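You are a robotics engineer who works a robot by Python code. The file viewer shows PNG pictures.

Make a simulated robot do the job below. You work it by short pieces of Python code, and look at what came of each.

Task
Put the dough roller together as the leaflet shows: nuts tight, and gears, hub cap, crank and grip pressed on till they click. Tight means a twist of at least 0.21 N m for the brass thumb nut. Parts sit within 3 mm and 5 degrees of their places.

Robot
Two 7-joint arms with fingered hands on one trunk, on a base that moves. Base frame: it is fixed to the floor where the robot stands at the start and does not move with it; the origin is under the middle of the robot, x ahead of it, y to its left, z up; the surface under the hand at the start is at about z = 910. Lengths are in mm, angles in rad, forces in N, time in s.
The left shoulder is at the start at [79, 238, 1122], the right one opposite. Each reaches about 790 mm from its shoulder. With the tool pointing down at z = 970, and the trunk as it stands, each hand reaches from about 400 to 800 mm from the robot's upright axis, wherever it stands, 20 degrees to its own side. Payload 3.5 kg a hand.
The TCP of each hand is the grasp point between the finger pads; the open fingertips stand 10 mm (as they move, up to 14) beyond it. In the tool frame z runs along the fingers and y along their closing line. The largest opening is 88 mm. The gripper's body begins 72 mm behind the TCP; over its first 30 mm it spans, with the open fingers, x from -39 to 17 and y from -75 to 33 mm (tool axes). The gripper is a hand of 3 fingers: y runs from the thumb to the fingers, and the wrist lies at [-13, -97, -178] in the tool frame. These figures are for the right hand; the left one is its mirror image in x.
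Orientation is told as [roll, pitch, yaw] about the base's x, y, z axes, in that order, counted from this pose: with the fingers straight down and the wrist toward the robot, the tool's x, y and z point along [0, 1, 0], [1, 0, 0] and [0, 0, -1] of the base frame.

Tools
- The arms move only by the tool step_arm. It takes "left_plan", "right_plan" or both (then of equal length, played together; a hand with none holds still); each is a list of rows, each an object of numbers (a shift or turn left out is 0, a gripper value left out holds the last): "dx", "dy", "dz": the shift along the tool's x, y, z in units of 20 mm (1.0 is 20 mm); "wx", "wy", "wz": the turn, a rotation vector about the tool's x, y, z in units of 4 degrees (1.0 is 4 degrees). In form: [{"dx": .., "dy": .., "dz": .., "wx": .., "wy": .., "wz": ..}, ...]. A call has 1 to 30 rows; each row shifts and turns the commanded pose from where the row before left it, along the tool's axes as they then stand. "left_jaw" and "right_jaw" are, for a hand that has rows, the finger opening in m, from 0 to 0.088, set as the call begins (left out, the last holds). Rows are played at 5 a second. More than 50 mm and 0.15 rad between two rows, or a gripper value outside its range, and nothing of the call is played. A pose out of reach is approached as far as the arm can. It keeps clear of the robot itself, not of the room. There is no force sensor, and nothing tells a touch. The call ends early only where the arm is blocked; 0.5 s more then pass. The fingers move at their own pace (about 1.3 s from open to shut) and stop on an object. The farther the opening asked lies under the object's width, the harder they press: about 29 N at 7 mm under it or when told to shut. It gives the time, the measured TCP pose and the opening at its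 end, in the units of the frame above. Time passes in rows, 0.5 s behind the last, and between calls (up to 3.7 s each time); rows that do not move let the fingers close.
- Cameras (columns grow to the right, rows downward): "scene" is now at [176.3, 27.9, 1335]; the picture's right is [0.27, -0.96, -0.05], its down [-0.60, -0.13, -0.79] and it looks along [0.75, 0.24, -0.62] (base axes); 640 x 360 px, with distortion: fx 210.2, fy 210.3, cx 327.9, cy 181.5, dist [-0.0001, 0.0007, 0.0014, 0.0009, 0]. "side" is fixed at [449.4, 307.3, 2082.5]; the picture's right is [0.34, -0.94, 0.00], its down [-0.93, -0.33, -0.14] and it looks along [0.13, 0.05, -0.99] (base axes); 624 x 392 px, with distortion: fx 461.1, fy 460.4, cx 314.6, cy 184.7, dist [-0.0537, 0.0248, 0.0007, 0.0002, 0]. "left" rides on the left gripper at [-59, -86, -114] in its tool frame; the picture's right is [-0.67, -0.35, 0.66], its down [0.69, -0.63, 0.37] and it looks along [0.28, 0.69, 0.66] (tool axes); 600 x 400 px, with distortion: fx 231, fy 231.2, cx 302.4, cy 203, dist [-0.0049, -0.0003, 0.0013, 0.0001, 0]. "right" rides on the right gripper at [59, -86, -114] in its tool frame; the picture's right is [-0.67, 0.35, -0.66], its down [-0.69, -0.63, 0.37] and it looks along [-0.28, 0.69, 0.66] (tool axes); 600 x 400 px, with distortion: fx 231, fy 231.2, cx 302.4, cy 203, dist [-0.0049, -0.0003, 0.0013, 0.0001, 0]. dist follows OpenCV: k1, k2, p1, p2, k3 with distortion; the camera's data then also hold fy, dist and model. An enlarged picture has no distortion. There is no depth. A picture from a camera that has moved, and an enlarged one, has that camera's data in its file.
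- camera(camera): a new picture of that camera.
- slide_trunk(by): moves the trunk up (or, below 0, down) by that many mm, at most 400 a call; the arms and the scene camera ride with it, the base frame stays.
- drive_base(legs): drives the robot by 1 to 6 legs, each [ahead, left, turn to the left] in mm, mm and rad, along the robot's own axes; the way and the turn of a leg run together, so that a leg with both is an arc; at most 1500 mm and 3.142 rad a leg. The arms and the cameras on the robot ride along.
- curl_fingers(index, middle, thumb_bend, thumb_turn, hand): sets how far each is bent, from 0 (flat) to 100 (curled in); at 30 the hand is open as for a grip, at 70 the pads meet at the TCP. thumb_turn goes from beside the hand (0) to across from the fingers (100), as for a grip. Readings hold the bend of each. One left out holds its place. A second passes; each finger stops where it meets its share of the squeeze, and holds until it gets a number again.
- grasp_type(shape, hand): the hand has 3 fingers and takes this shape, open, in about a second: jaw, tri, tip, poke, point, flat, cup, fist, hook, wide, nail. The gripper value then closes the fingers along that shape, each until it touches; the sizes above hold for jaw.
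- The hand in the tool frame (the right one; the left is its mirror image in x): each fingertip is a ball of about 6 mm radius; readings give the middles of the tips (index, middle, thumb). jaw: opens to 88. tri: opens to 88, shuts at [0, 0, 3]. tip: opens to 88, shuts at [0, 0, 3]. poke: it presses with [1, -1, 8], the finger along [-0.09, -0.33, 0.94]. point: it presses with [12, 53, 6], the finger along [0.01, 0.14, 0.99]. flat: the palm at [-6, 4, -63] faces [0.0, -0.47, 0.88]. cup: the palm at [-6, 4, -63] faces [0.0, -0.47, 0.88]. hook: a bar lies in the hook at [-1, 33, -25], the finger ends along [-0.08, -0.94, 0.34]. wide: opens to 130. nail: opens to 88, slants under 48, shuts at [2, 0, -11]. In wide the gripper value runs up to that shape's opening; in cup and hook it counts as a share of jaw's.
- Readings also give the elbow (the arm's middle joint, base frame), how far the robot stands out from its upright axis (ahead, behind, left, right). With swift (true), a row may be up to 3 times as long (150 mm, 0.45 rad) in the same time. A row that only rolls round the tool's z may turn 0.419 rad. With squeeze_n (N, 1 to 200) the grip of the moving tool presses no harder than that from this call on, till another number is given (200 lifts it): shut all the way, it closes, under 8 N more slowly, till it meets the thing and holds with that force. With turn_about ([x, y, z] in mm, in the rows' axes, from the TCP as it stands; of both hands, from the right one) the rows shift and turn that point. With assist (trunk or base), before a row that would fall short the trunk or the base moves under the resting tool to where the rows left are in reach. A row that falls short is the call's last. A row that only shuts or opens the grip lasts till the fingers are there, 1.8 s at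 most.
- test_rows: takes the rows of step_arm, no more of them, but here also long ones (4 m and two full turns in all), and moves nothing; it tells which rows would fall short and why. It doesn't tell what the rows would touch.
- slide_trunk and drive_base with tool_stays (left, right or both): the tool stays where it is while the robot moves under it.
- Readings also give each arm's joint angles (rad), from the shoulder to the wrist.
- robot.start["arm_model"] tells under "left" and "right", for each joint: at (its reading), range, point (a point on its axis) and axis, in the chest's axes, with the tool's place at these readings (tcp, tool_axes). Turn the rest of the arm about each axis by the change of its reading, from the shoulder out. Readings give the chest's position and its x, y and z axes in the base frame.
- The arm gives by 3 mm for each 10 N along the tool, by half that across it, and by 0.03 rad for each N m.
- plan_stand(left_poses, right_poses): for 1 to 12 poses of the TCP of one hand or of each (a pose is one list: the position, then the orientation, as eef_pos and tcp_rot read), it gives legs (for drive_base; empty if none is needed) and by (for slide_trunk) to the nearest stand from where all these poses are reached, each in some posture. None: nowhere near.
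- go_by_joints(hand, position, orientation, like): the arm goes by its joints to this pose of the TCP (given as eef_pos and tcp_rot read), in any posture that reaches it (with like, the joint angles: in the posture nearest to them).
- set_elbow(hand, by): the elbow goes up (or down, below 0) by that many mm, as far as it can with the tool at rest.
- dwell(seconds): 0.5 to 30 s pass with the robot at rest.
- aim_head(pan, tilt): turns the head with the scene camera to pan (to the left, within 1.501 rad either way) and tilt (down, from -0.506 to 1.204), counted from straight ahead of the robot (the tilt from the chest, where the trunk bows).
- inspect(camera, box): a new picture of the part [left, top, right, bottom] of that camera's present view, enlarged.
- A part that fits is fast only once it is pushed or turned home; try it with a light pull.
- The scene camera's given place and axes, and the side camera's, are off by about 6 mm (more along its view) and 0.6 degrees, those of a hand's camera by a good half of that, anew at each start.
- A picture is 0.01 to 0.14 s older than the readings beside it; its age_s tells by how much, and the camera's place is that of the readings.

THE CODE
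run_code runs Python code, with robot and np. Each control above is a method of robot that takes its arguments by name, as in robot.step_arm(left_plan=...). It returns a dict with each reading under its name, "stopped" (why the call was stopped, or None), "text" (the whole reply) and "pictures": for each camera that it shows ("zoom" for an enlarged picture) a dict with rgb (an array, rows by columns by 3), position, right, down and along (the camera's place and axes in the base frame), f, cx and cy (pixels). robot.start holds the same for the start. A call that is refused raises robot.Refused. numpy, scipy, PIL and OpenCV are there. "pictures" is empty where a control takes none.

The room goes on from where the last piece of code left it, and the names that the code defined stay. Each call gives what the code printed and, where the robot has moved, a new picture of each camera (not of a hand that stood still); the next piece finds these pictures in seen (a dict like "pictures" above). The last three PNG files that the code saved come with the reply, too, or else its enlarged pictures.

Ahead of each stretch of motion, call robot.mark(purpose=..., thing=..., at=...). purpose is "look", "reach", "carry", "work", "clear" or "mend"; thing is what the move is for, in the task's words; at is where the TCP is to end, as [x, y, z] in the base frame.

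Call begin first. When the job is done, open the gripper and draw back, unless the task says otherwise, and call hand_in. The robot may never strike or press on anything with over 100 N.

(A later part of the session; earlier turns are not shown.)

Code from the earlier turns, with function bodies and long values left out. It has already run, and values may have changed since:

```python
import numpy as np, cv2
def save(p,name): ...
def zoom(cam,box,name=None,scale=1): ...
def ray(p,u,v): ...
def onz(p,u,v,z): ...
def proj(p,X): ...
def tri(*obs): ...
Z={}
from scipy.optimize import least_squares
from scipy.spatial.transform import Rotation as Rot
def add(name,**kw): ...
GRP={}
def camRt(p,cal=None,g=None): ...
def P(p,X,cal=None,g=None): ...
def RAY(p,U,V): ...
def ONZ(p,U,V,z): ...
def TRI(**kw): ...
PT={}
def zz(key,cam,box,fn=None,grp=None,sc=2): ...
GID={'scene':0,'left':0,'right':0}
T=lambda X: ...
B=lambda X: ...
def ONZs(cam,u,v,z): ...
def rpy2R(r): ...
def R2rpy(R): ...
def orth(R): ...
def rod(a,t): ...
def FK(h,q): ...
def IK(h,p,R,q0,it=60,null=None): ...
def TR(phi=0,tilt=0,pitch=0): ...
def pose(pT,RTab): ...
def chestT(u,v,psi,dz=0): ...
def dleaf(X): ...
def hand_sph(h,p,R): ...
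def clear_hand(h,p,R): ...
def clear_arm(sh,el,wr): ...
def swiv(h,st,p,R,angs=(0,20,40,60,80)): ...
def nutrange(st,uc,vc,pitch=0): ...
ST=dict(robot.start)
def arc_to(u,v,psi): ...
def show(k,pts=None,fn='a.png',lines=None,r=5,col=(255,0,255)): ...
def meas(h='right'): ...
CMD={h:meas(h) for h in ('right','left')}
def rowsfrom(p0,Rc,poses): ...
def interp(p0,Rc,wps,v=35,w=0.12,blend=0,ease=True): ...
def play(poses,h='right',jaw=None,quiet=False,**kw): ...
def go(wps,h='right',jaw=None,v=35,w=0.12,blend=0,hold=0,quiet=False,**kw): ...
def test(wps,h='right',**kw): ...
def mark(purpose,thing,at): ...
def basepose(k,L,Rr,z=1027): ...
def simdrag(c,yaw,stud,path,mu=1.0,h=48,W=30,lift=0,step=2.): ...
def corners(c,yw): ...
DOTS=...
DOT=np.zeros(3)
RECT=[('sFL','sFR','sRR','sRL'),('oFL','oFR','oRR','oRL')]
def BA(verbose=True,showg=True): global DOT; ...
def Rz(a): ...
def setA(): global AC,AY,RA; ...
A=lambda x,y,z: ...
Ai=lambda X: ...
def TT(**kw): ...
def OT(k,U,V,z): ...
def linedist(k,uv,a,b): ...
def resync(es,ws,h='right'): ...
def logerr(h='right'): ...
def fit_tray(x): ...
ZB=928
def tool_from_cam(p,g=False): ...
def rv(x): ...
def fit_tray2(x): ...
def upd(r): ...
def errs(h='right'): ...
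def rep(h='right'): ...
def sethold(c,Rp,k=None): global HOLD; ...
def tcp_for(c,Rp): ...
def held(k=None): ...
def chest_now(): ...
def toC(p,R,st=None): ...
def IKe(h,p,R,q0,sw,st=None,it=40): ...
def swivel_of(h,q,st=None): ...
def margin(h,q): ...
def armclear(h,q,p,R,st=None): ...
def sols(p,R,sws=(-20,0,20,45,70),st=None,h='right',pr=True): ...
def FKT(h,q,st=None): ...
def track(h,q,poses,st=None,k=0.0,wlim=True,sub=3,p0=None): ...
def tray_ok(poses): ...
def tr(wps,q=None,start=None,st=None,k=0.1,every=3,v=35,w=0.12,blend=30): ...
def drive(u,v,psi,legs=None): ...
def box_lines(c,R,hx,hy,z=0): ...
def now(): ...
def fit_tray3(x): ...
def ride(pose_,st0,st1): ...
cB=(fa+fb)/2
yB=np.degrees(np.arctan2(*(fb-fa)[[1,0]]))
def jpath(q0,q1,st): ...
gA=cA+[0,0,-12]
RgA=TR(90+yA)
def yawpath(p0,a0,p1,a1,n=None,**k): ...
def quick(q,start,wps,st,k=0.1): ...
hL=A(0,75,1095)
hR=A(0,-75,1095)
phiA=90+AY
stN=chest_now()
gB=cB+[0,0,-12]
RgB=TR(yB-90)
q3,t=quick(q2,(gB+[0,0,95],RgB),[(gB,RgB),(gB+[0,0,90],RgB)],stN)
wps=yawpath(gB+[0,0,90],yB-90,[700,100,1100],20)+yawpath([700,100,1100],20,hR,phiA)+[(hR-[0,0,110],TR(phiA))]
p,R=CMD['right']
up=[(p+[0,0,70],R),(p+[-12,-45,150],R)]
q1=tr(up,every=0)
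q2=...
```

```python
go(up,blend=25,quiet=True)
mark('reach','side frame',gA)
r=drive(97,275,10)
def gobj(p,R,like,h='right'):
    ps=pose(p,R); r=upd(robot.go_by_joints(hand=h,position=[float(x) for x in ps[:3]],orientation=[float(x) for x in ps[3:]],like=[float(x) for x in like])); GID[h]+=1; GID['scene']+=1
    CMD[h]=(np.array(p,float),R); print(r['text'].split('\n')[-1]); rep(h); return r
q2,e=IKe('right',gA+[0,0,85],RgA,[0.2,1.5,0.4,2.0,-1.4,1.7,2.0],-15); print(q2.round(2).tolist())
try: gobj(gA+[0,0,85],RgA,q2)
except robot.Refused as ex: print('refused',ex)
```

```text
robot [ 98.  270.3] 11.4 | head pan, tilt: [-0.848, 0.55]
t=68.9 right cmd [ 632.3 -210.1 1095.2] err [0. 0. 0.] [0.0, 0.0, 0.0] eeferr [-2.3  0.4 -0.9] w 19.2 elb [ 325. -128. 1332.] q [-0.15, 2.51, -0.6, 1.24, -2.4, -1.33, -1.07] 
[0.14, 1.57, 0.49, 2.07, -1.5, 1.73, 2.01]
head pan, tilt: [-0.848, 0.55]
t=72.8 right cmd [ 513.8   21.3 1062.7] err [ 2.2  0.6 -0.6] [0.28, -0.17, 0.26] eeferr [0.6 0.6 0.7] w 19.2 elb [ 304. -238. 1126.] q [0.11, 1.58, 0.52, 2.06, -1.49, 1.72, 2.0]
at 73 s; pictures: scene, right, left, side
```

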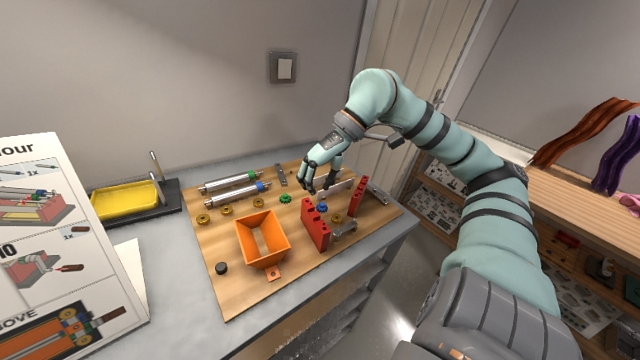

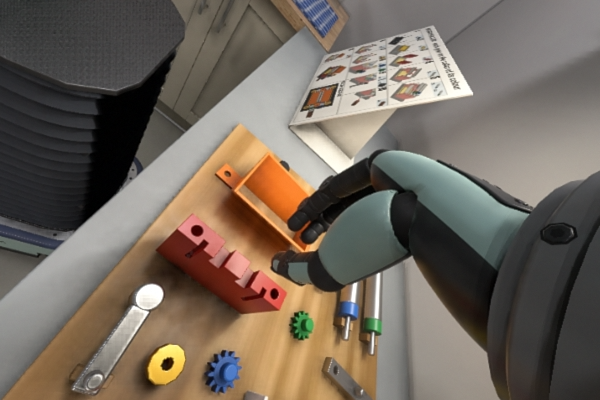

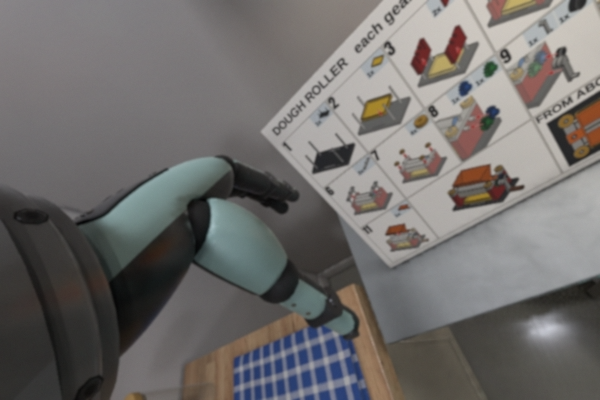

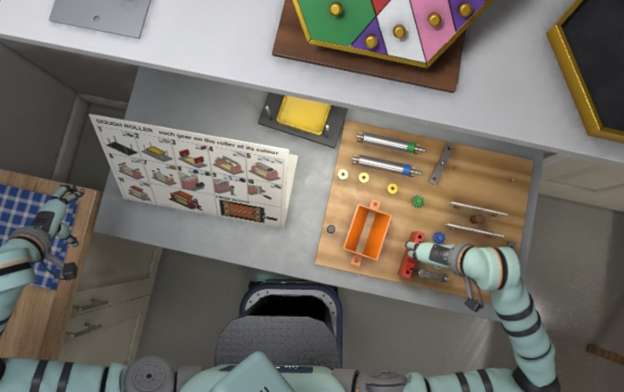

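```python
zz('r17','right',[60,170,400,400]); show('r17',None,'a.png')
for n in ['fAf','fAn','n4','gb','gg','ch','cp','hn','bAn']: print(n,P(Z['r17'],PT[n]))
zz('sd23','side',[245,85,365,160]); show('sd23',{n:PT[n] for n in RECT[0]},'b.png',lines=box_lines(A(0,0,ZB+17.8),RA,50,59.6))
zz('sc12','scene',[75,140,245,236],'c.png')
for n in ['sFR','sRR','n1','n2','bbl']: print(n,P(Z['sc12'],PT[n]))
```

```text
fAf [753.2 425.5]
fAn [487.1 207.3]
n4 [384.6 665.9]
gb [604.1 695.6]
gg [874.1 530.6]
ch [324.2 434.5]
cp [129.3 729.6]
hn [593.1  15.5]
bAn [964.4 689. ]
sFR [564.3 236.8]
sRR [571.1  85.5]
n1 [957.4 580.7]
n2 [1133.3  513.4]
bbl [797.5 373.6]
at 73 s; pictures: a.png, b.png, c.png
```

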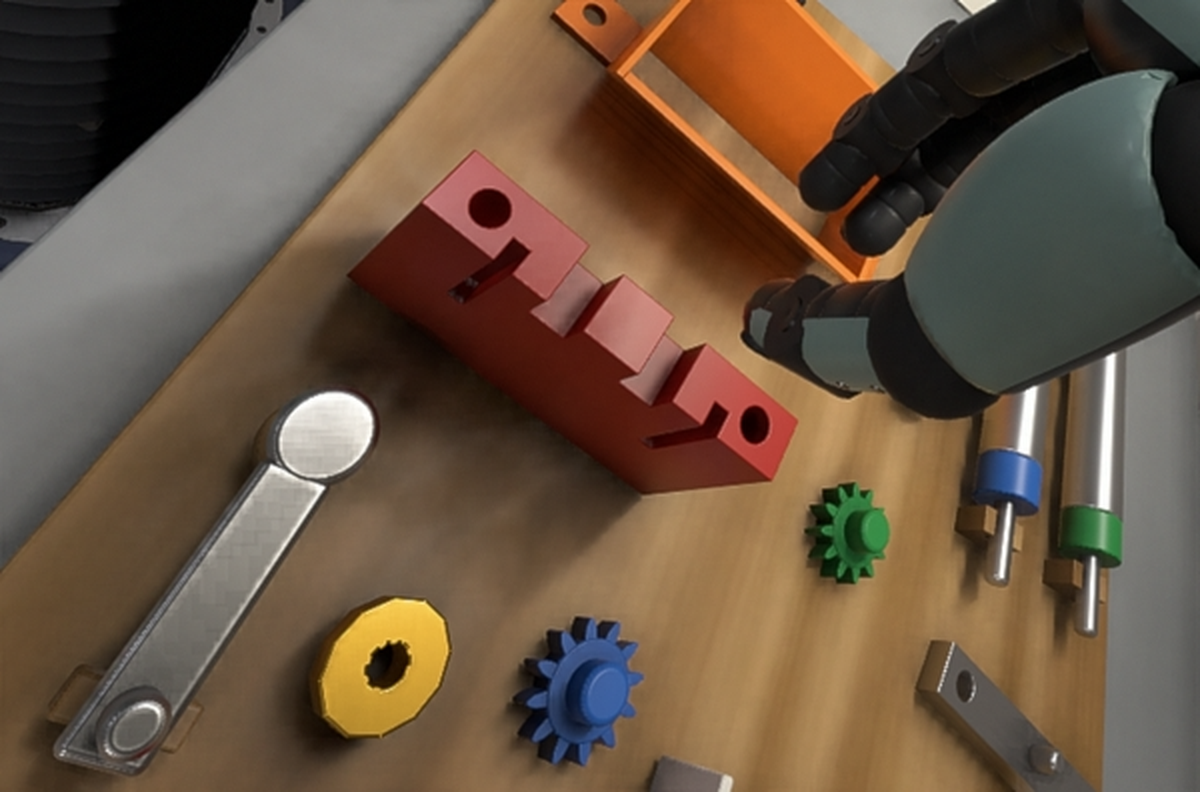

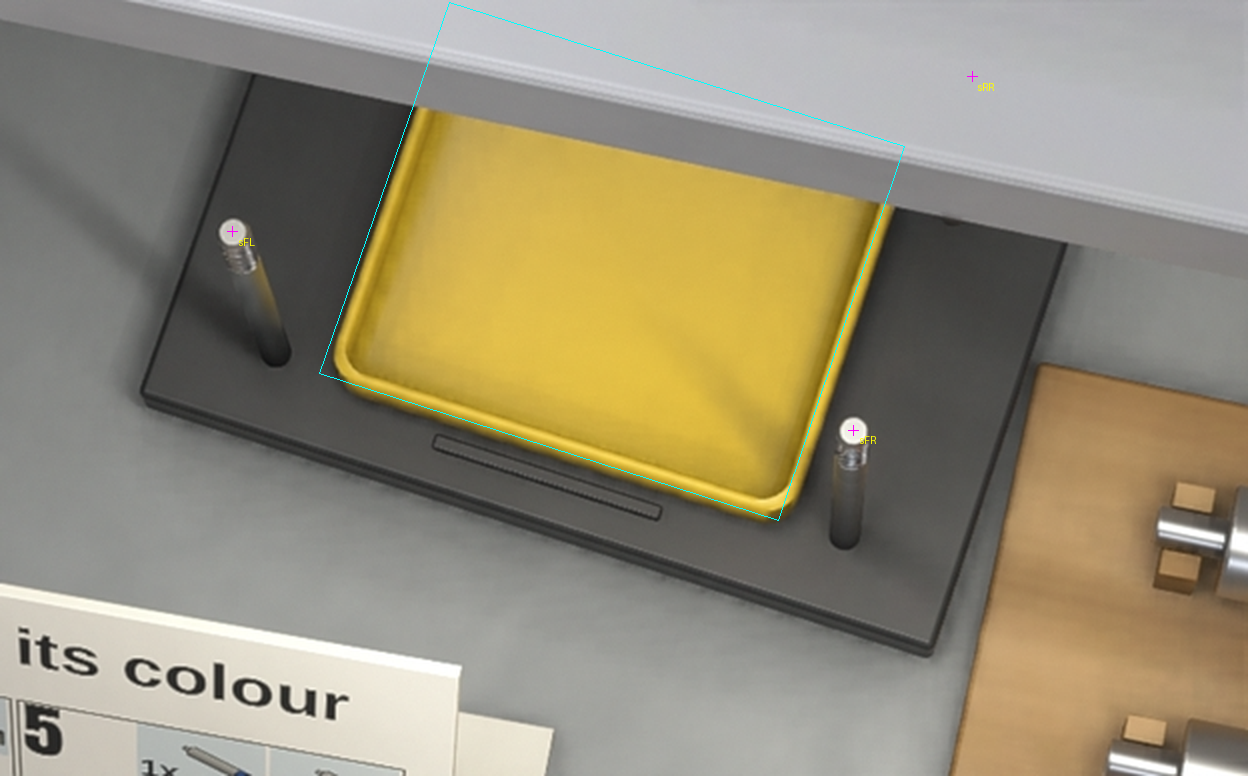

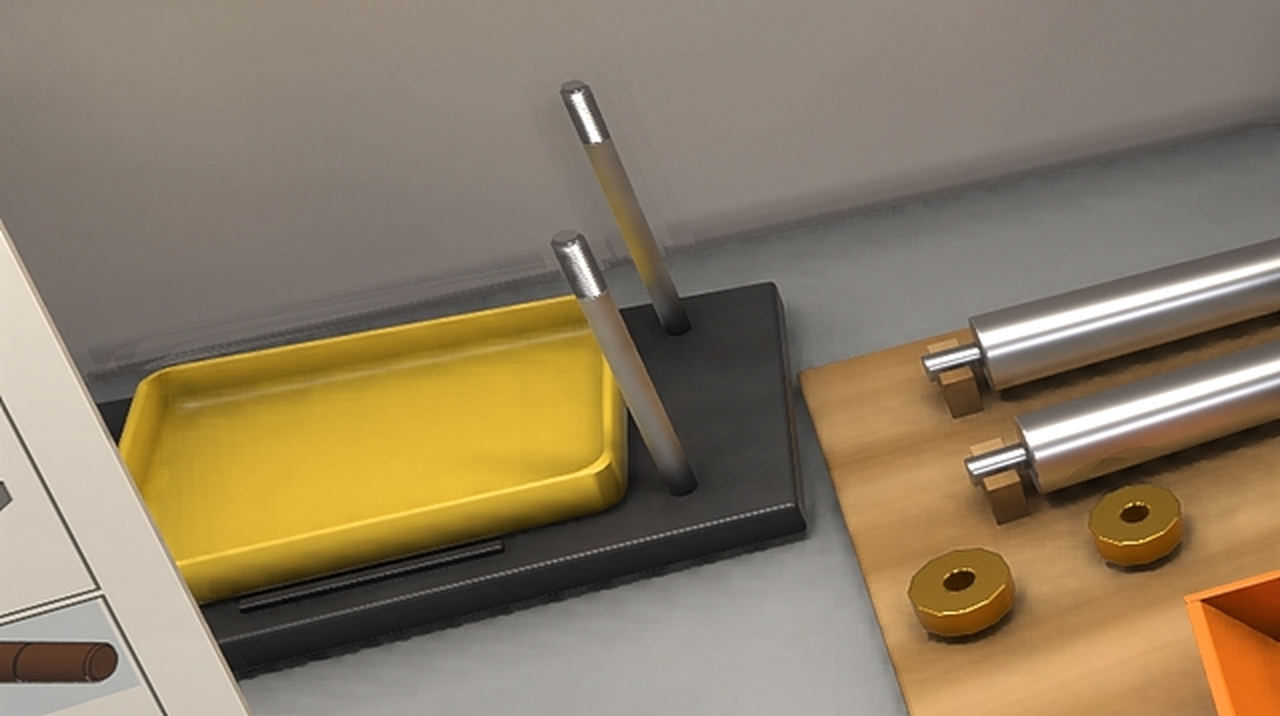

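```python
add('fAf',r17=(755,424));add('fAn',r17=(490,208));add('n4',r17=(388,665));add('gb',r17=(605,693));add('gg',r17=(875,529));add('ch',r17=(327,434));add('cp',r17=(135,728));add('hn',r17=(595,14));add('bAn',r17=(966,686))
add('sFR',sc12=(566,236),sd23=(853,430));add('sFL',sd23=(233,232));add('sRR',sc12=(573,85));add('n1',sc12=(959,579));add('n2',sc12=(1135,512));add('bbl',sc12=(800,372))
BA(showg=False); setA(); print(AC,AY,T(PT['sFR']))
fa=T(PT['fAn']);fb=T(PT['fAf']);cA=(fa+fb)/2;yA=np.degrees(np.arctan2(*(fb-fa)[[1,0]]))
fa=T(PT['fBl']);fb=T(PT['fBr']);cB=(fa+fb)/2;yB=np.degrees(np.arctan2(*(fb-fa)[[1,0]])); print(cA,yA,cB,yB)
def sync(f=1.0):
    e,w=errs(); resync(e*f,w*f)
sync()
RgA=TR(90+yA); gA=cA+[0,0,-18]+RgA@[1.5,0,0]
mark('reach','side frame',gA)
go([(gA+[0,0,45],RgA),(gA,RgA)],jaw=40,v=18)
go([CMD['right']],jaw=0)
print(ST['right_fingertips'])
mark('carry','side frame',A(0,75,980))
go([(gA+[0,0,60],RgA)],v=15)
zz('r18','right',[100,100,460,380],'a.png'); zz('sc13','scene',[270,150,390,250],'b.png')
```

```text
rms px 0.6919685089358392 dot [ -4.9 -10.1  -7.1]
scene [-7.4 -5.3  5.2] [0.26, 0.44, 0.02] sd [1.  1.1 1. ]
side [-0.2  1.4  0.5] [-0.07, -0.24, 0.15] sd [1.7 2.1 1. ]
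right [0.4 2.3 1.9] [0.12, 0.21, 0.23] sd [0.5 0.7 1. ]
left [ 0.2 -0.8  0.4] [-0.22, -0.4, -0.1] sd [1.2 1.1 1.3]
pt sd [0.6 0.7 1.1]
[814.9 352.4   0. ] -6.070280524197689 [ 763.2  282.5 1028. ]
[513.9  21.4 989.5] -8.240010394282121 [ 536.7 -145.5  989.5] -60.71870881048628
t=74.6 right cmd [512.4  21.6 971.5] err [-1.7  0.7 -0.6] [-0.13, 0.41, -0.24] eeferr [-1.7 -0.1 -0.5] w 40.2 elb [ 284. -244. 1079.] q [-0.02, 1.44, 0.4, 2.16, -1.63, 1.57, 2.0] 
t=76.3 right cmd [512.4  21.6 971.5] err [-1.9  0.4 -2.2] [-0.11, 0.35, -0.39] eeferr [-3.2  0.5 -2. ] w 15.7 elb [ 284. -244. 1079.] q [-0.02, 1.44, 0.4, 2.16, -1.63, 1.57, 2.0] 
[[5.3, 12.7, 3.2], [-8.6, 13.5, 2.1], [0.0, -12.1, 2.4]]
t=77.6 right cmd [ 512.4   21.6 1031.5] err [-0.2  0.   0.4] [-0.16, 0.46, -0.44] eeferr [-1.9 -1.8  0.6] w 11.8 elb [ 296. -244. 1109.] q [0.04, 1.52, 0.51, 2.11, -1.54, 1.68, 2.01]
at 78 s; pictures: scene, right, side, a.png, b.png
```

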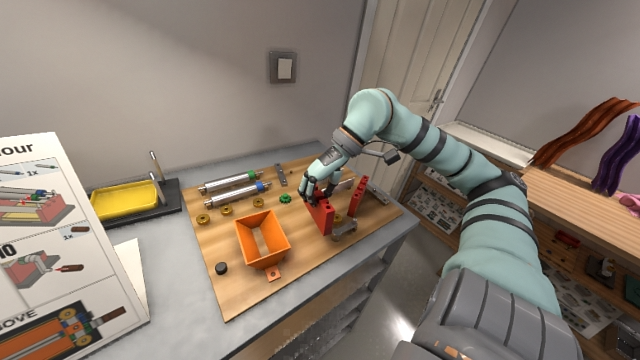

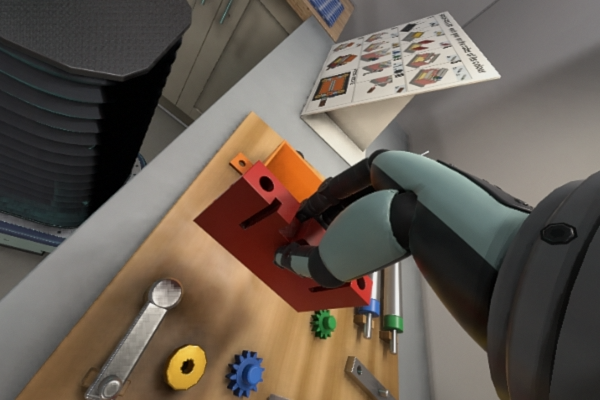

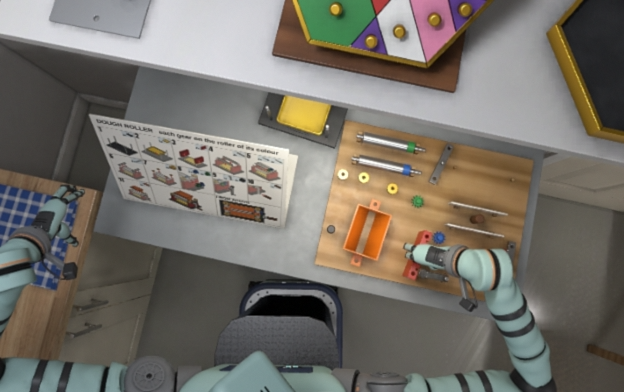

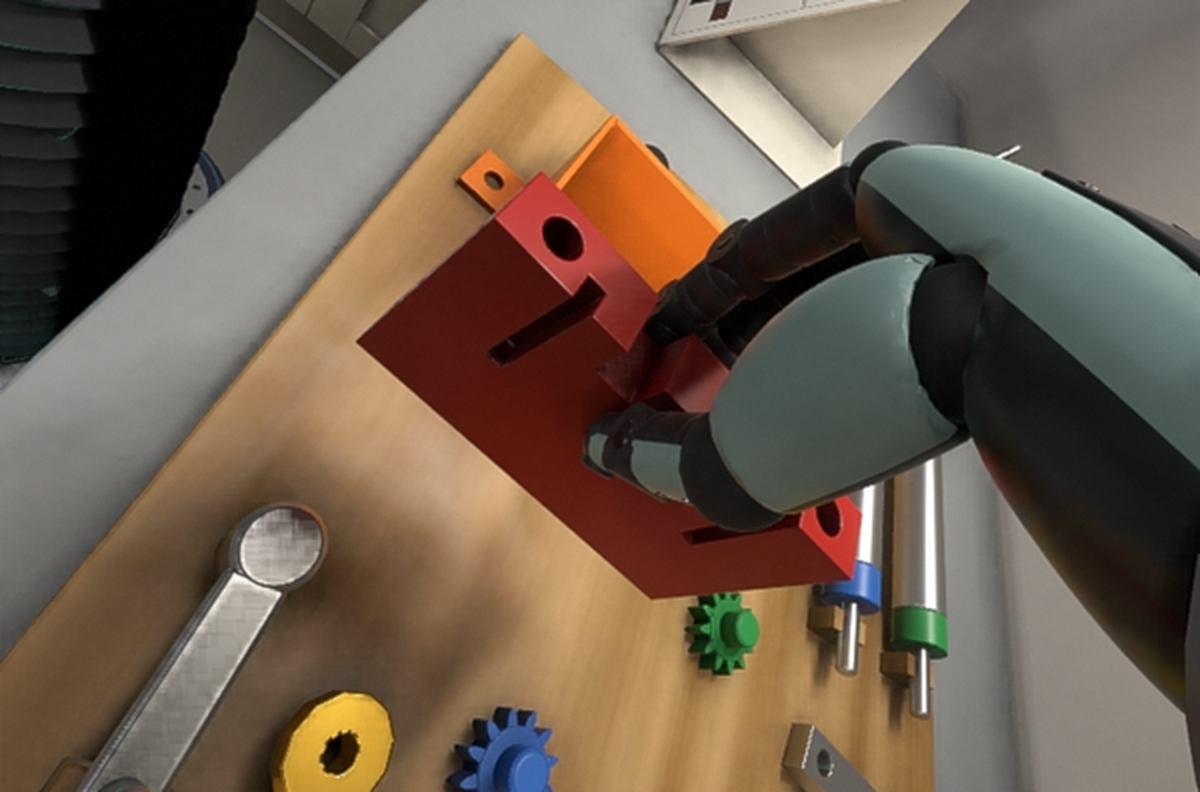

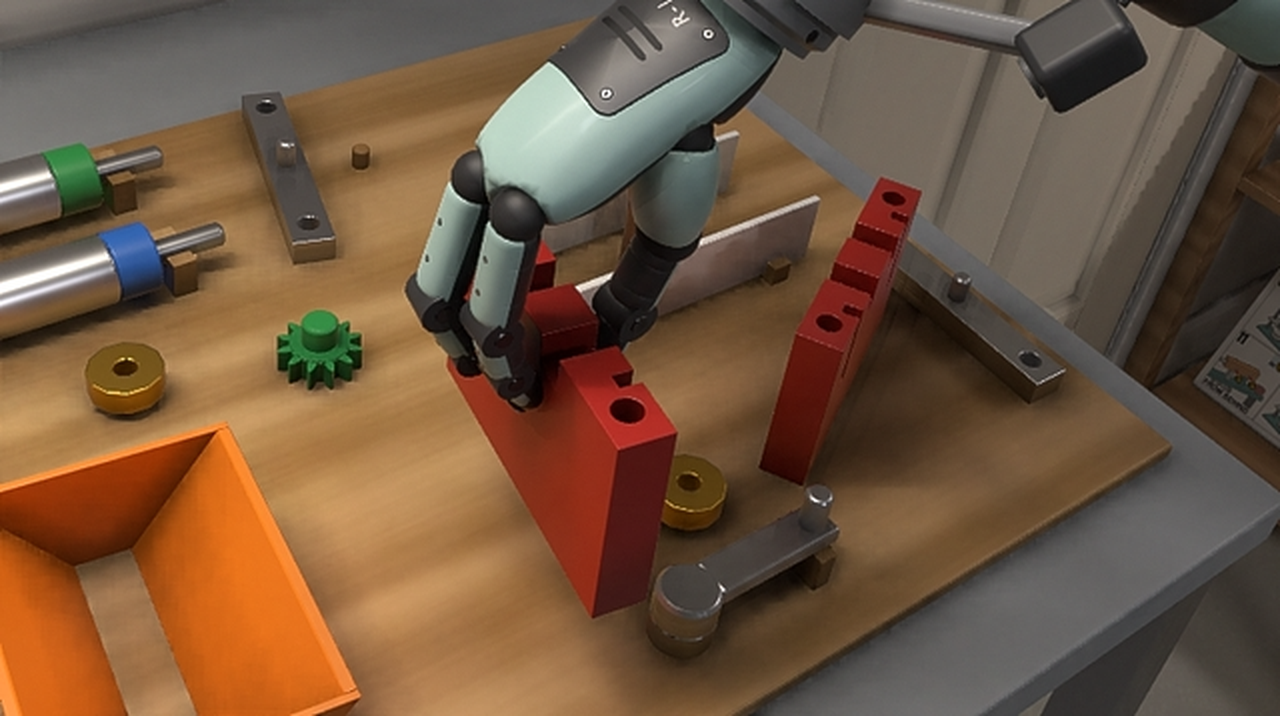

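```python
def fitpose(obs,c0,R0_,lines=(),prior=None,pr=True):
    "obs: (pic,(U,V),local xyz); lines: (pic,(U,V),a,b)"
    def f(x):
        c=x[:3];R=rv(x[3:6])@R0_; r=[]
        for k,uv,X in obs: r+=list(P(Z[k],B(c+R@np.array(X,float)))-uv)
        for k,uv,a,b in lines: r.append(linedist(k,uv,c+R@np.array(a,float),c+R@np.array(b,float)))
        if prior is not None: r+=list((x-np.r_[c0,0,0,0])/np.array(prior))
        return np.array(r)
    s=least_squares(f,np.r_[c0,0,0,0]); sd_=np.sqrt(np.diag(np.linalg.inv(s.jac.T@s.jac)))
    if pr: print('fit',s.x[:3],np.round(s.x[3:],2).tolist(),'sd',np.round(sd_,2).tolist(),'res',s.fun.round(0))
    return s.x[:3],rv(s.x[3:6])@R0_
L_,W_,H_=55.5,8.8,70
o1=[('r18',(563,238),(-44,0,0)),('r18',(829,518),(44,0,0)),('r18',(496,217),(-L_,-W_,0)),('r18',(542,172),(-L_,W_,0)),('r18',(357,342),(-L_,-W_,-H_)),('r18',(651,599),(L_,-W_,-H_)),('r18',(852,579),(L_,-W_,0)),('r18',(862,513),(L_,W_,0))]
o2=[('sc13',(627,410),(-44,0,0)),('sc13',(618,449),(-L_,W_,0)),('sc13',(676,434),(-L_,-W_,0)),('sc13',(593,616),(-L_,W_,-H_)),('sc13',(645,600),(-L_,-W_,-H_))]
c1,R1=fitpose(o1,cA+[0,0,60],Rz(yA)); c2,R2=fitpose(o1+o2,cA+[0,0,60],Rz(yA))
# frame size check from the resting views
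o3=[('r17',(490,208),(-44,0,0)),('r17',(755,424),(44,0,0)),('r17',(422,202),(-L_,-W_,0)),('r17',(475,150),(-L_,W_,0)),('r17',(347,276),(-L_,-W_,-H_)),('r17',(644,494),(L_,-W_,-H_)),('r17',(772,481),(L_,-W_,0)),('r17',(798,419),(L_,W_,0))]
fitpose(o3,cA,Rz(yA));
```

```text
fit [ 515.2   21.6 1051.4] [-0.69, 0.91, -2.21] sd [0.12, 0.19, 0.22, 0.2, 0.15, 0.17] res [-0. -0. -0. -2. -1.  1.  1. -0. -0.  0. -1.  0. -0.  1.  1.  1.]
fit [ 514.7   21.  1052. ] [-0.9, 1.13, -1.77] sd [0.1, 0.1, 0.11, 0.14, 0.09, 0.1] res [-2. -1.  0. -3. -3.  1. -1. -1. -5.  1. -1.  1.  1.  1.  1.  0. -2. -2. -3. -3. -1. -5. -4.  2. -2. -1.]
fit [514.   21.4 989.3] [0.2, -0.24, 0.06] sd [0.14, 0.18, 0.39, 0.19, 0.19, 0.13] res [-0. -0.  0.  0. -0.  0.  0. -0.  0.  0. -1. -0. -0. -1.  0.  1.]
at 78 s; pictures: none, as the robot has not moved
```

```python
sethold(c1,R1,'r18'); print(HOLD[0])
stQ=chestT(92,280,45)
hv=tcp_for(A(0,75,1028+70+7),RA); print(hv[0])
pre=ride((hv[0]+[-25,-80,10],hv[1]),stQ,chest_now()); print(pre[0])
wp=[(CMD['right'][0]+[30,-10,55],CMD['right'][1]),pre]
test(wp); q_=tr(wp,every=0)
q_=tr([hv,(hv[0]-[0,0,107],hv[1])],q=q_,start=(hv[0]+[-25,-80,10],hv[1]),st=stQ,every=0)
```

```text
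[ -2.8   0.4 -19.5]
[ 820.1  427.  1085.5]
[ 722.8  -62.5 1095. ]
3 every row is in reach
right fingertips at the last pose, as now bent (base frame): [[725.0, 42.0, 1092.0], [737.0, 35.0, 1092.0], [716.0, 19.0, 1093.0]]
hand clearance 158.0123412257334
   8 [ 723.  -62. 1095.] [1.19, 1.5, -0.56, 1.25, -1.76, 1.72, 2.01] e 0.0 sw -16 elb [ 409. -185. 1161.] clr 151
   maxerr 0.0 maxstep 0.38 minclr 150
   6 [820. 427. 979.] [1.2, 1.25, -0.74, 1.09, -1.73, 1.43, 2.05] e 0.0 sw -12 elb [ 618.  133. 1113.] clr 49
   maxerr 0.0 maxstep 0.1 minclr 49
at 78 s; pictures: scene, side
```

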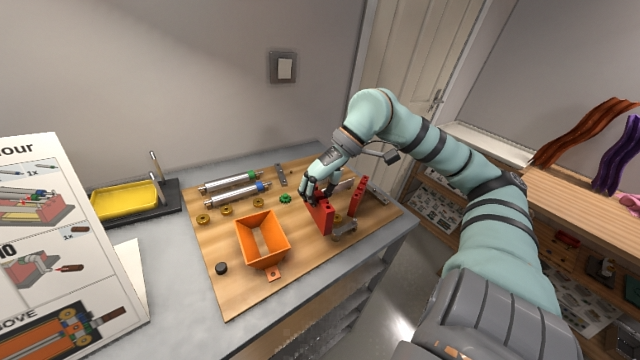

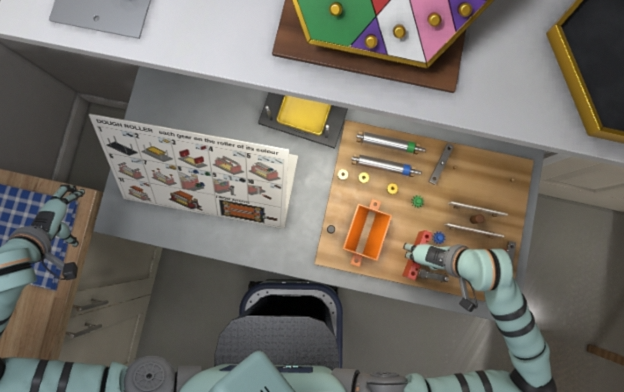

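```python
go(wp,blend=25,quiet=True)
r=drive(90,280,45)
go([hv],v=20)
def frame_lines(c,R):
    return box_lines(c,R,L_,W_)+box_lines(c,R,L_,W_,-H_)
c_,R_=held(); print(Ai(c_))
zz('r19','right',[120,120,420,340]); show('r19',{n:PT[n] for n in RECT[0]},'a.png',lines=frame_lines(c_,R_))
zz('sd24','side',[235,70,335,133]); show('sd24',{n:PT[n] for n in RECT[0]},'b.png',lines=frame_lines(c_,R_))
```

```text
robot [ 91.7 276.4] 45.9 | head pan, tilt: [-0.848, 0.55]
t=82.9 right cmd [ 795.3  359.9 1094.2] err [0. 0. 0.] [0.0, 0.0, 0.0] eeferr [-3.1  0.8 -0.1] w 12.2 elb [ 602.   82. 1155.] q [1.15, 1.48, -0.48, 1.25, -1.82, 1.77, 2.0] 
t=84.4 right cmd [ 820.1  427.  1085.5] err [ 0.3  1.3 -0.4] [-0.38, 0.19, 0.24] eeferr [-2.6  0.1 -1.6] w 12.2 elb [ 619.  155. 1153.] q [1.38, 1.26, -0.62, 1.01, -1.96, 1.77, 1.97] 
[   0.2   76.5 1104.6]
at 84 s; pictures: scene, right, left, side, a.png, b.png
```

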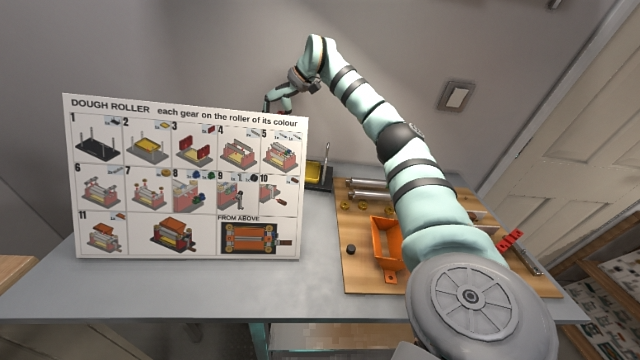

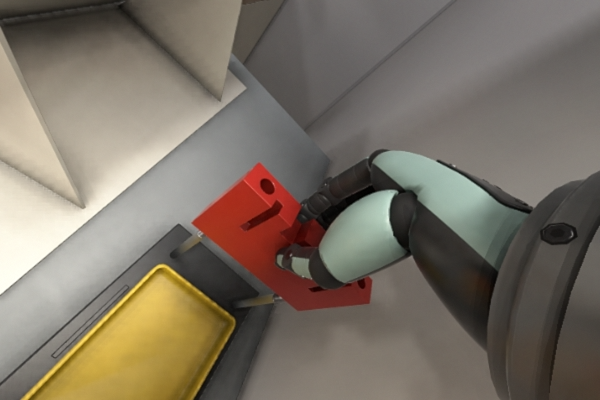

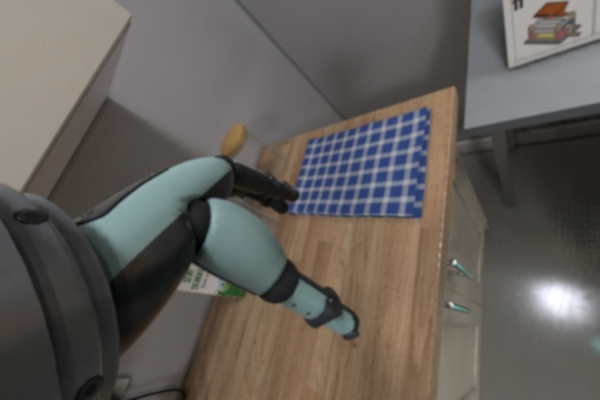

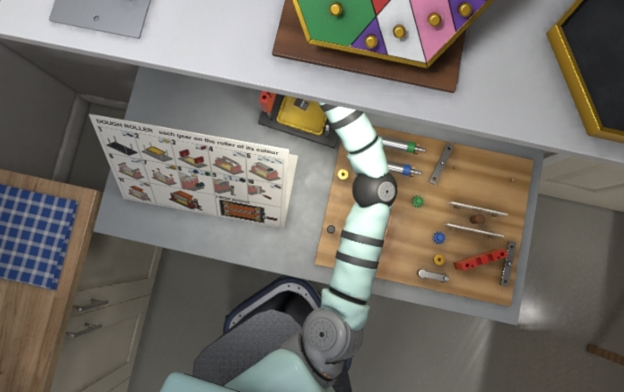

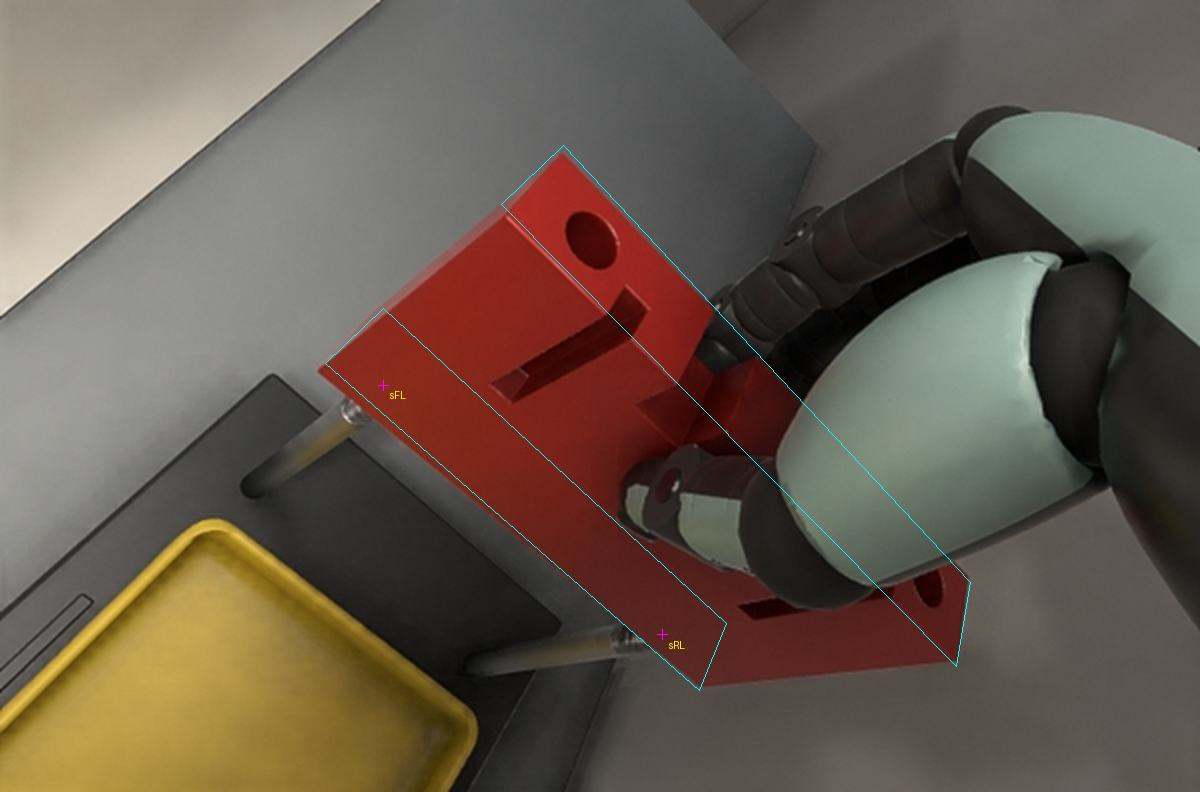

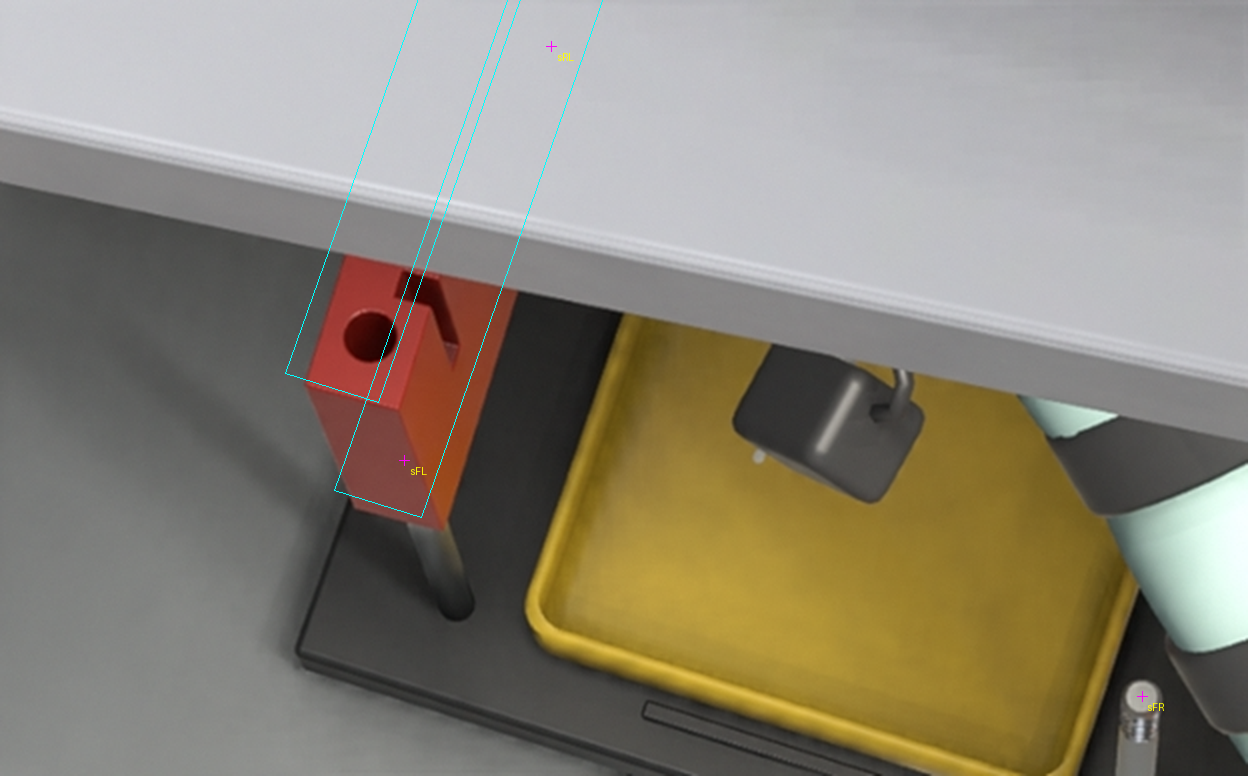

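```python
DOTS.append(('sd24',(759,457),'r19'))
R,t=camRt(Z['r19']); print('dot pred',P(Z['sd24'],t+R@DOT))
for n,X in dict(footFL=A(-44,75,ZB),footRL=A(44,75,ZB),cFL=A(-64,104,ZB),cRL=A(64,104,ZB),thFL=A(-44,75,1008),thRL=A(44,75,1008)).items(): print(n,P(Z['r19'],B(X)),P(Z['sd24'],B(X)))
o1=[('r19',(592,240),(-44,0,0)),('r19',(930,585),(44,0,0)),('r19',(507,214),(-L_,-W_,0)),('r19',(562,152),(-L_,W_,0)),('r19',(318,371),(-L_,-W_,-H_)),('r19',(701,686),(L_,-W_,-H_)),('r19',(955,661),(L_,-W_,0)),('r19',(971,578),(L_,W_,0))]
o2=[('sd24',(370,336),(-44,0,0)),('sd24',(307,382),(-L_,W_,0)),('sd24',(400,408),(-L_,-W_,0)),('sd24',(355,508),(-L_,W_,-H_)),('sd24',(442,530),(-L_,-W_,-H_))]
def report(c,R):
    print('  holes bottom',Ai(c+R@[-44,0,-H_]),Ai(c+R@[44,0,-H_]),'rot in A',np.degrees(Rot.from_matrix(RA.T@R).as_rotvec()).round(2).tolist())
c1,R1=fitpose(o1,c_,RA); report(c1,R1); c2,R2=fitpose(o1+o2,c_,RA); report(c2,R2)
zz('r20','right',[160,205,300,320]); show('r20',[B(A(x,75,z)) for x in(-44,44) for z in (ZB,1008)]+[B(A(x,104,ZB)) for x in (-64,64)],'a.png')
```

```text
dot pred [753.7 442.8]
footFL [248.1 488.1] [455.7 603.5]
footRL [469.9 666.6] [590.  222.2]
cFL [268.  374.7] [294.9 649.4]
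cRL [559.7 624.4] [491.7  95.9]
thFL [348.9 411.7] [415.8 491.5]
thRL [614.6 642.6] [560.   84.3]
fit [ 824.1  428.  1104.8] [-0.68, 1.33, 2.2] sd [0.09, 0.16, 0.18, 0.15, 0.12, 0.13] res [-1. -1. -1. -3. -2.  2.  2.  0.  1. -1. -2.  1.  3.  1. -1. -0.]
  holes bottom [ -44.3   73.4 1035.8] [  43.6   76.8 1033.9] rot in A [-0.81, 1.25, 2.2]
fit [ 823.2  426.9 1106. ] [-0.62, 1.7, 2.89] sd [0.07, 0.09, 0.12, 0.1, 0.08, 0.07] res [-4. -2. -1. -3. -7.  1. -3. -3. -8. -0. -4. -0.  4.  2. -1. -1.  1. -6. -1. -6. -0. -7. -2. -5. -1. -4.]
  holes bottom [ -45.5   71.7 1037.3] [  42.4   76.1 1034.8] rot in A [-0.8, 1.62, 2.89]
at 84 s; pictures: a.png
```

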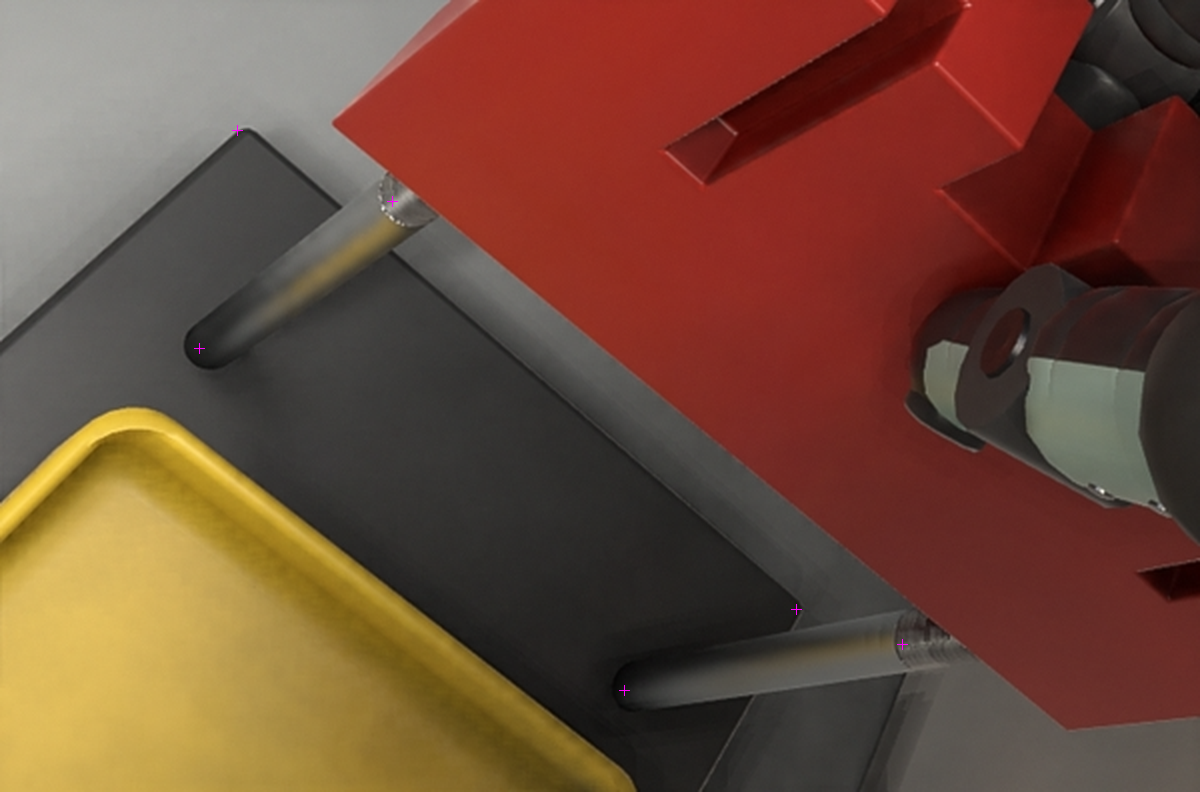

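```python
def zonline(k,uv,xy):
    f=lambda z:P(Z[k],B(A(*xy,z[0])))-uv; s=least_squares(f,[1000.]); return s.x[0].round(1),s.fun.round(1)
print(zonline('r10',(1071,308),(44,-75)),zonline('r13',(774,222),(-44,-75)),zonline('r10',(224,281),(44,75)))
print('feet',zonline('r13',(555,381),(-44,-75)),zonline('sc12',(681,485),(-44,-75)),zonline('sc12',(677,326),(44,-75)),zonline('r10',(516,666),(44,75)))
def localize(k,obs=(),lines=(),dots=(),sig=(2.0,0.003)):
    g=Z[k]['grp']; cam=Z[k]['cam']
    def f(x):
        GRP[g]=x; r=[]
        for kk,uv,X in obs: r+=list((P(Z[kk],B(X))-uv)/1.5)
        for kk,uv,a,b in lines: r.append(linedist(kk,uv,a,b)/1.5)
        for kk,uv in dots:
            R,t=camRt(Z[k]); r+=list((P(Z[kk],t+R@DOT)-uv)/1.5)
        return np.r_[r,x/np.array([sig[0]]*3+[sig[1]]*3)]
    s=least_squares(f,np.zeros(6),x_scale=[1,1,1,.003,.003,.003]); GRP[g]=s.x
    R,t=camRt(Z[k],None,np.zeros(6)); print('loc',T(R@s.x[:3]),np.degrees(T(R@s.x[3:])).round(2).tolist(),'res',(s.fun[:-6]*1.5).round(0))
localize('r19',obs=[('r20',(246,126),A(-64,104,ZB)),('r20',(803,606),A(64,104,ZB)),('r20',(208,346),A(-44,75,ZB)),('r20',(634,686),A(44,75,ZB))],
   lines=[('r20',(380,218),A(-44,75,930),A(-44,75,1020)),('r20',(890,643),A(44,75,930),A(44,75,1020))],dots=[('sd24',(759,457))])
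c1,R1=fitpose(o1,c_,RA); report(c1,R1); c2,R2=fitpose(o1+o2,c_,RA); report(c2,R2)
```

```text
(np.float64(1007.3), array([ 0.6, -0.2])) (np.float64(1008.4), array([-0.8, -1.1])) (np.float64(1008.2), array([-1.3,  1. ]))
feet (np.float64(930.8), array([0.1, 0.1])) (np.float64(928.8), array([ 1.9, -0.9])) (np.float64(928.4), array([ 0.7, -0.3])) (np.float64(927.7), array([ 1.4, -1.1]))
loc [-1.6 -1.2 -1.3] [0.09, -0.18, -0.11] res [-0.  1.  1. -0.  1. -1. -1.  0.  0. -0. -0. -1.]
fit [ 822.9  426.9 1103.9] [-0.58, 1.15, 2.1] sd [0.09, 0.16, 0.18, 0.15, 0.12, 0.13] res [-1. -1. -1. -3. -2.  2.  2.  0.  1. -1. -2.  1.  3.  1. -1. -0.]
  holes bottom [ -45.2   72.4 1034.8] [  42.8   75.6 1033.1] rot in A [-0.7, 1.08, 2.1]
fit [ 822.7  426.5 1104.3] [-0.67, 1.4, 2.42] sd [0.07, 0.09, 0.12, 0.1, 0.08, 0.07] res [-1. -1. -1. -3. -2.  2.  1. -0. -3. -0. -3.  0.  4.  1. -1. -0.  1. -1. -1. -0. -0. -1. -1. -2. -1. -0.]
  holes bottom [ -45.6   71.6 1035.4] [  42.3   75.3 1033.3] rot in A [-0.82, 1.32, 2.42]
at 84 s; pictures: none, as the robot has not moved
```

```python
def corr(c,R,cd,Rd,base=None):
    p,Rc=base or CMD['right']; D=Rd@R.T; return np.array(cd)+D@(p-c),D@Rc
tg=corr(c2,R2,A(0,75,1028+70+3),RA)
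go([tg],v=3,w=0.02)
zz('r21','right',[160,140,400,325]); zz('sd25','side',[235,70,335,133])
c_,R_=A(0,75,1101),RA
show('r21',None,'a.png'); show('sd25',None,'b.png',lines=frame_lines(c_,R_))
```

```text
t=85.4 right cmd [ 820.6  427.9 1082.2] err [2.  0.4 1. ] [-0.27, 0.17, 0.31] eeferr [-0.2 -1.7 -0.4] w 12.2 elb [ 619.  149. 1152.] q [1.33, 1.28, -0.59, 1.07, -1.97, 1.72, 2.04]
at 85 s; pictures: scene, side, a.png, b.png
```

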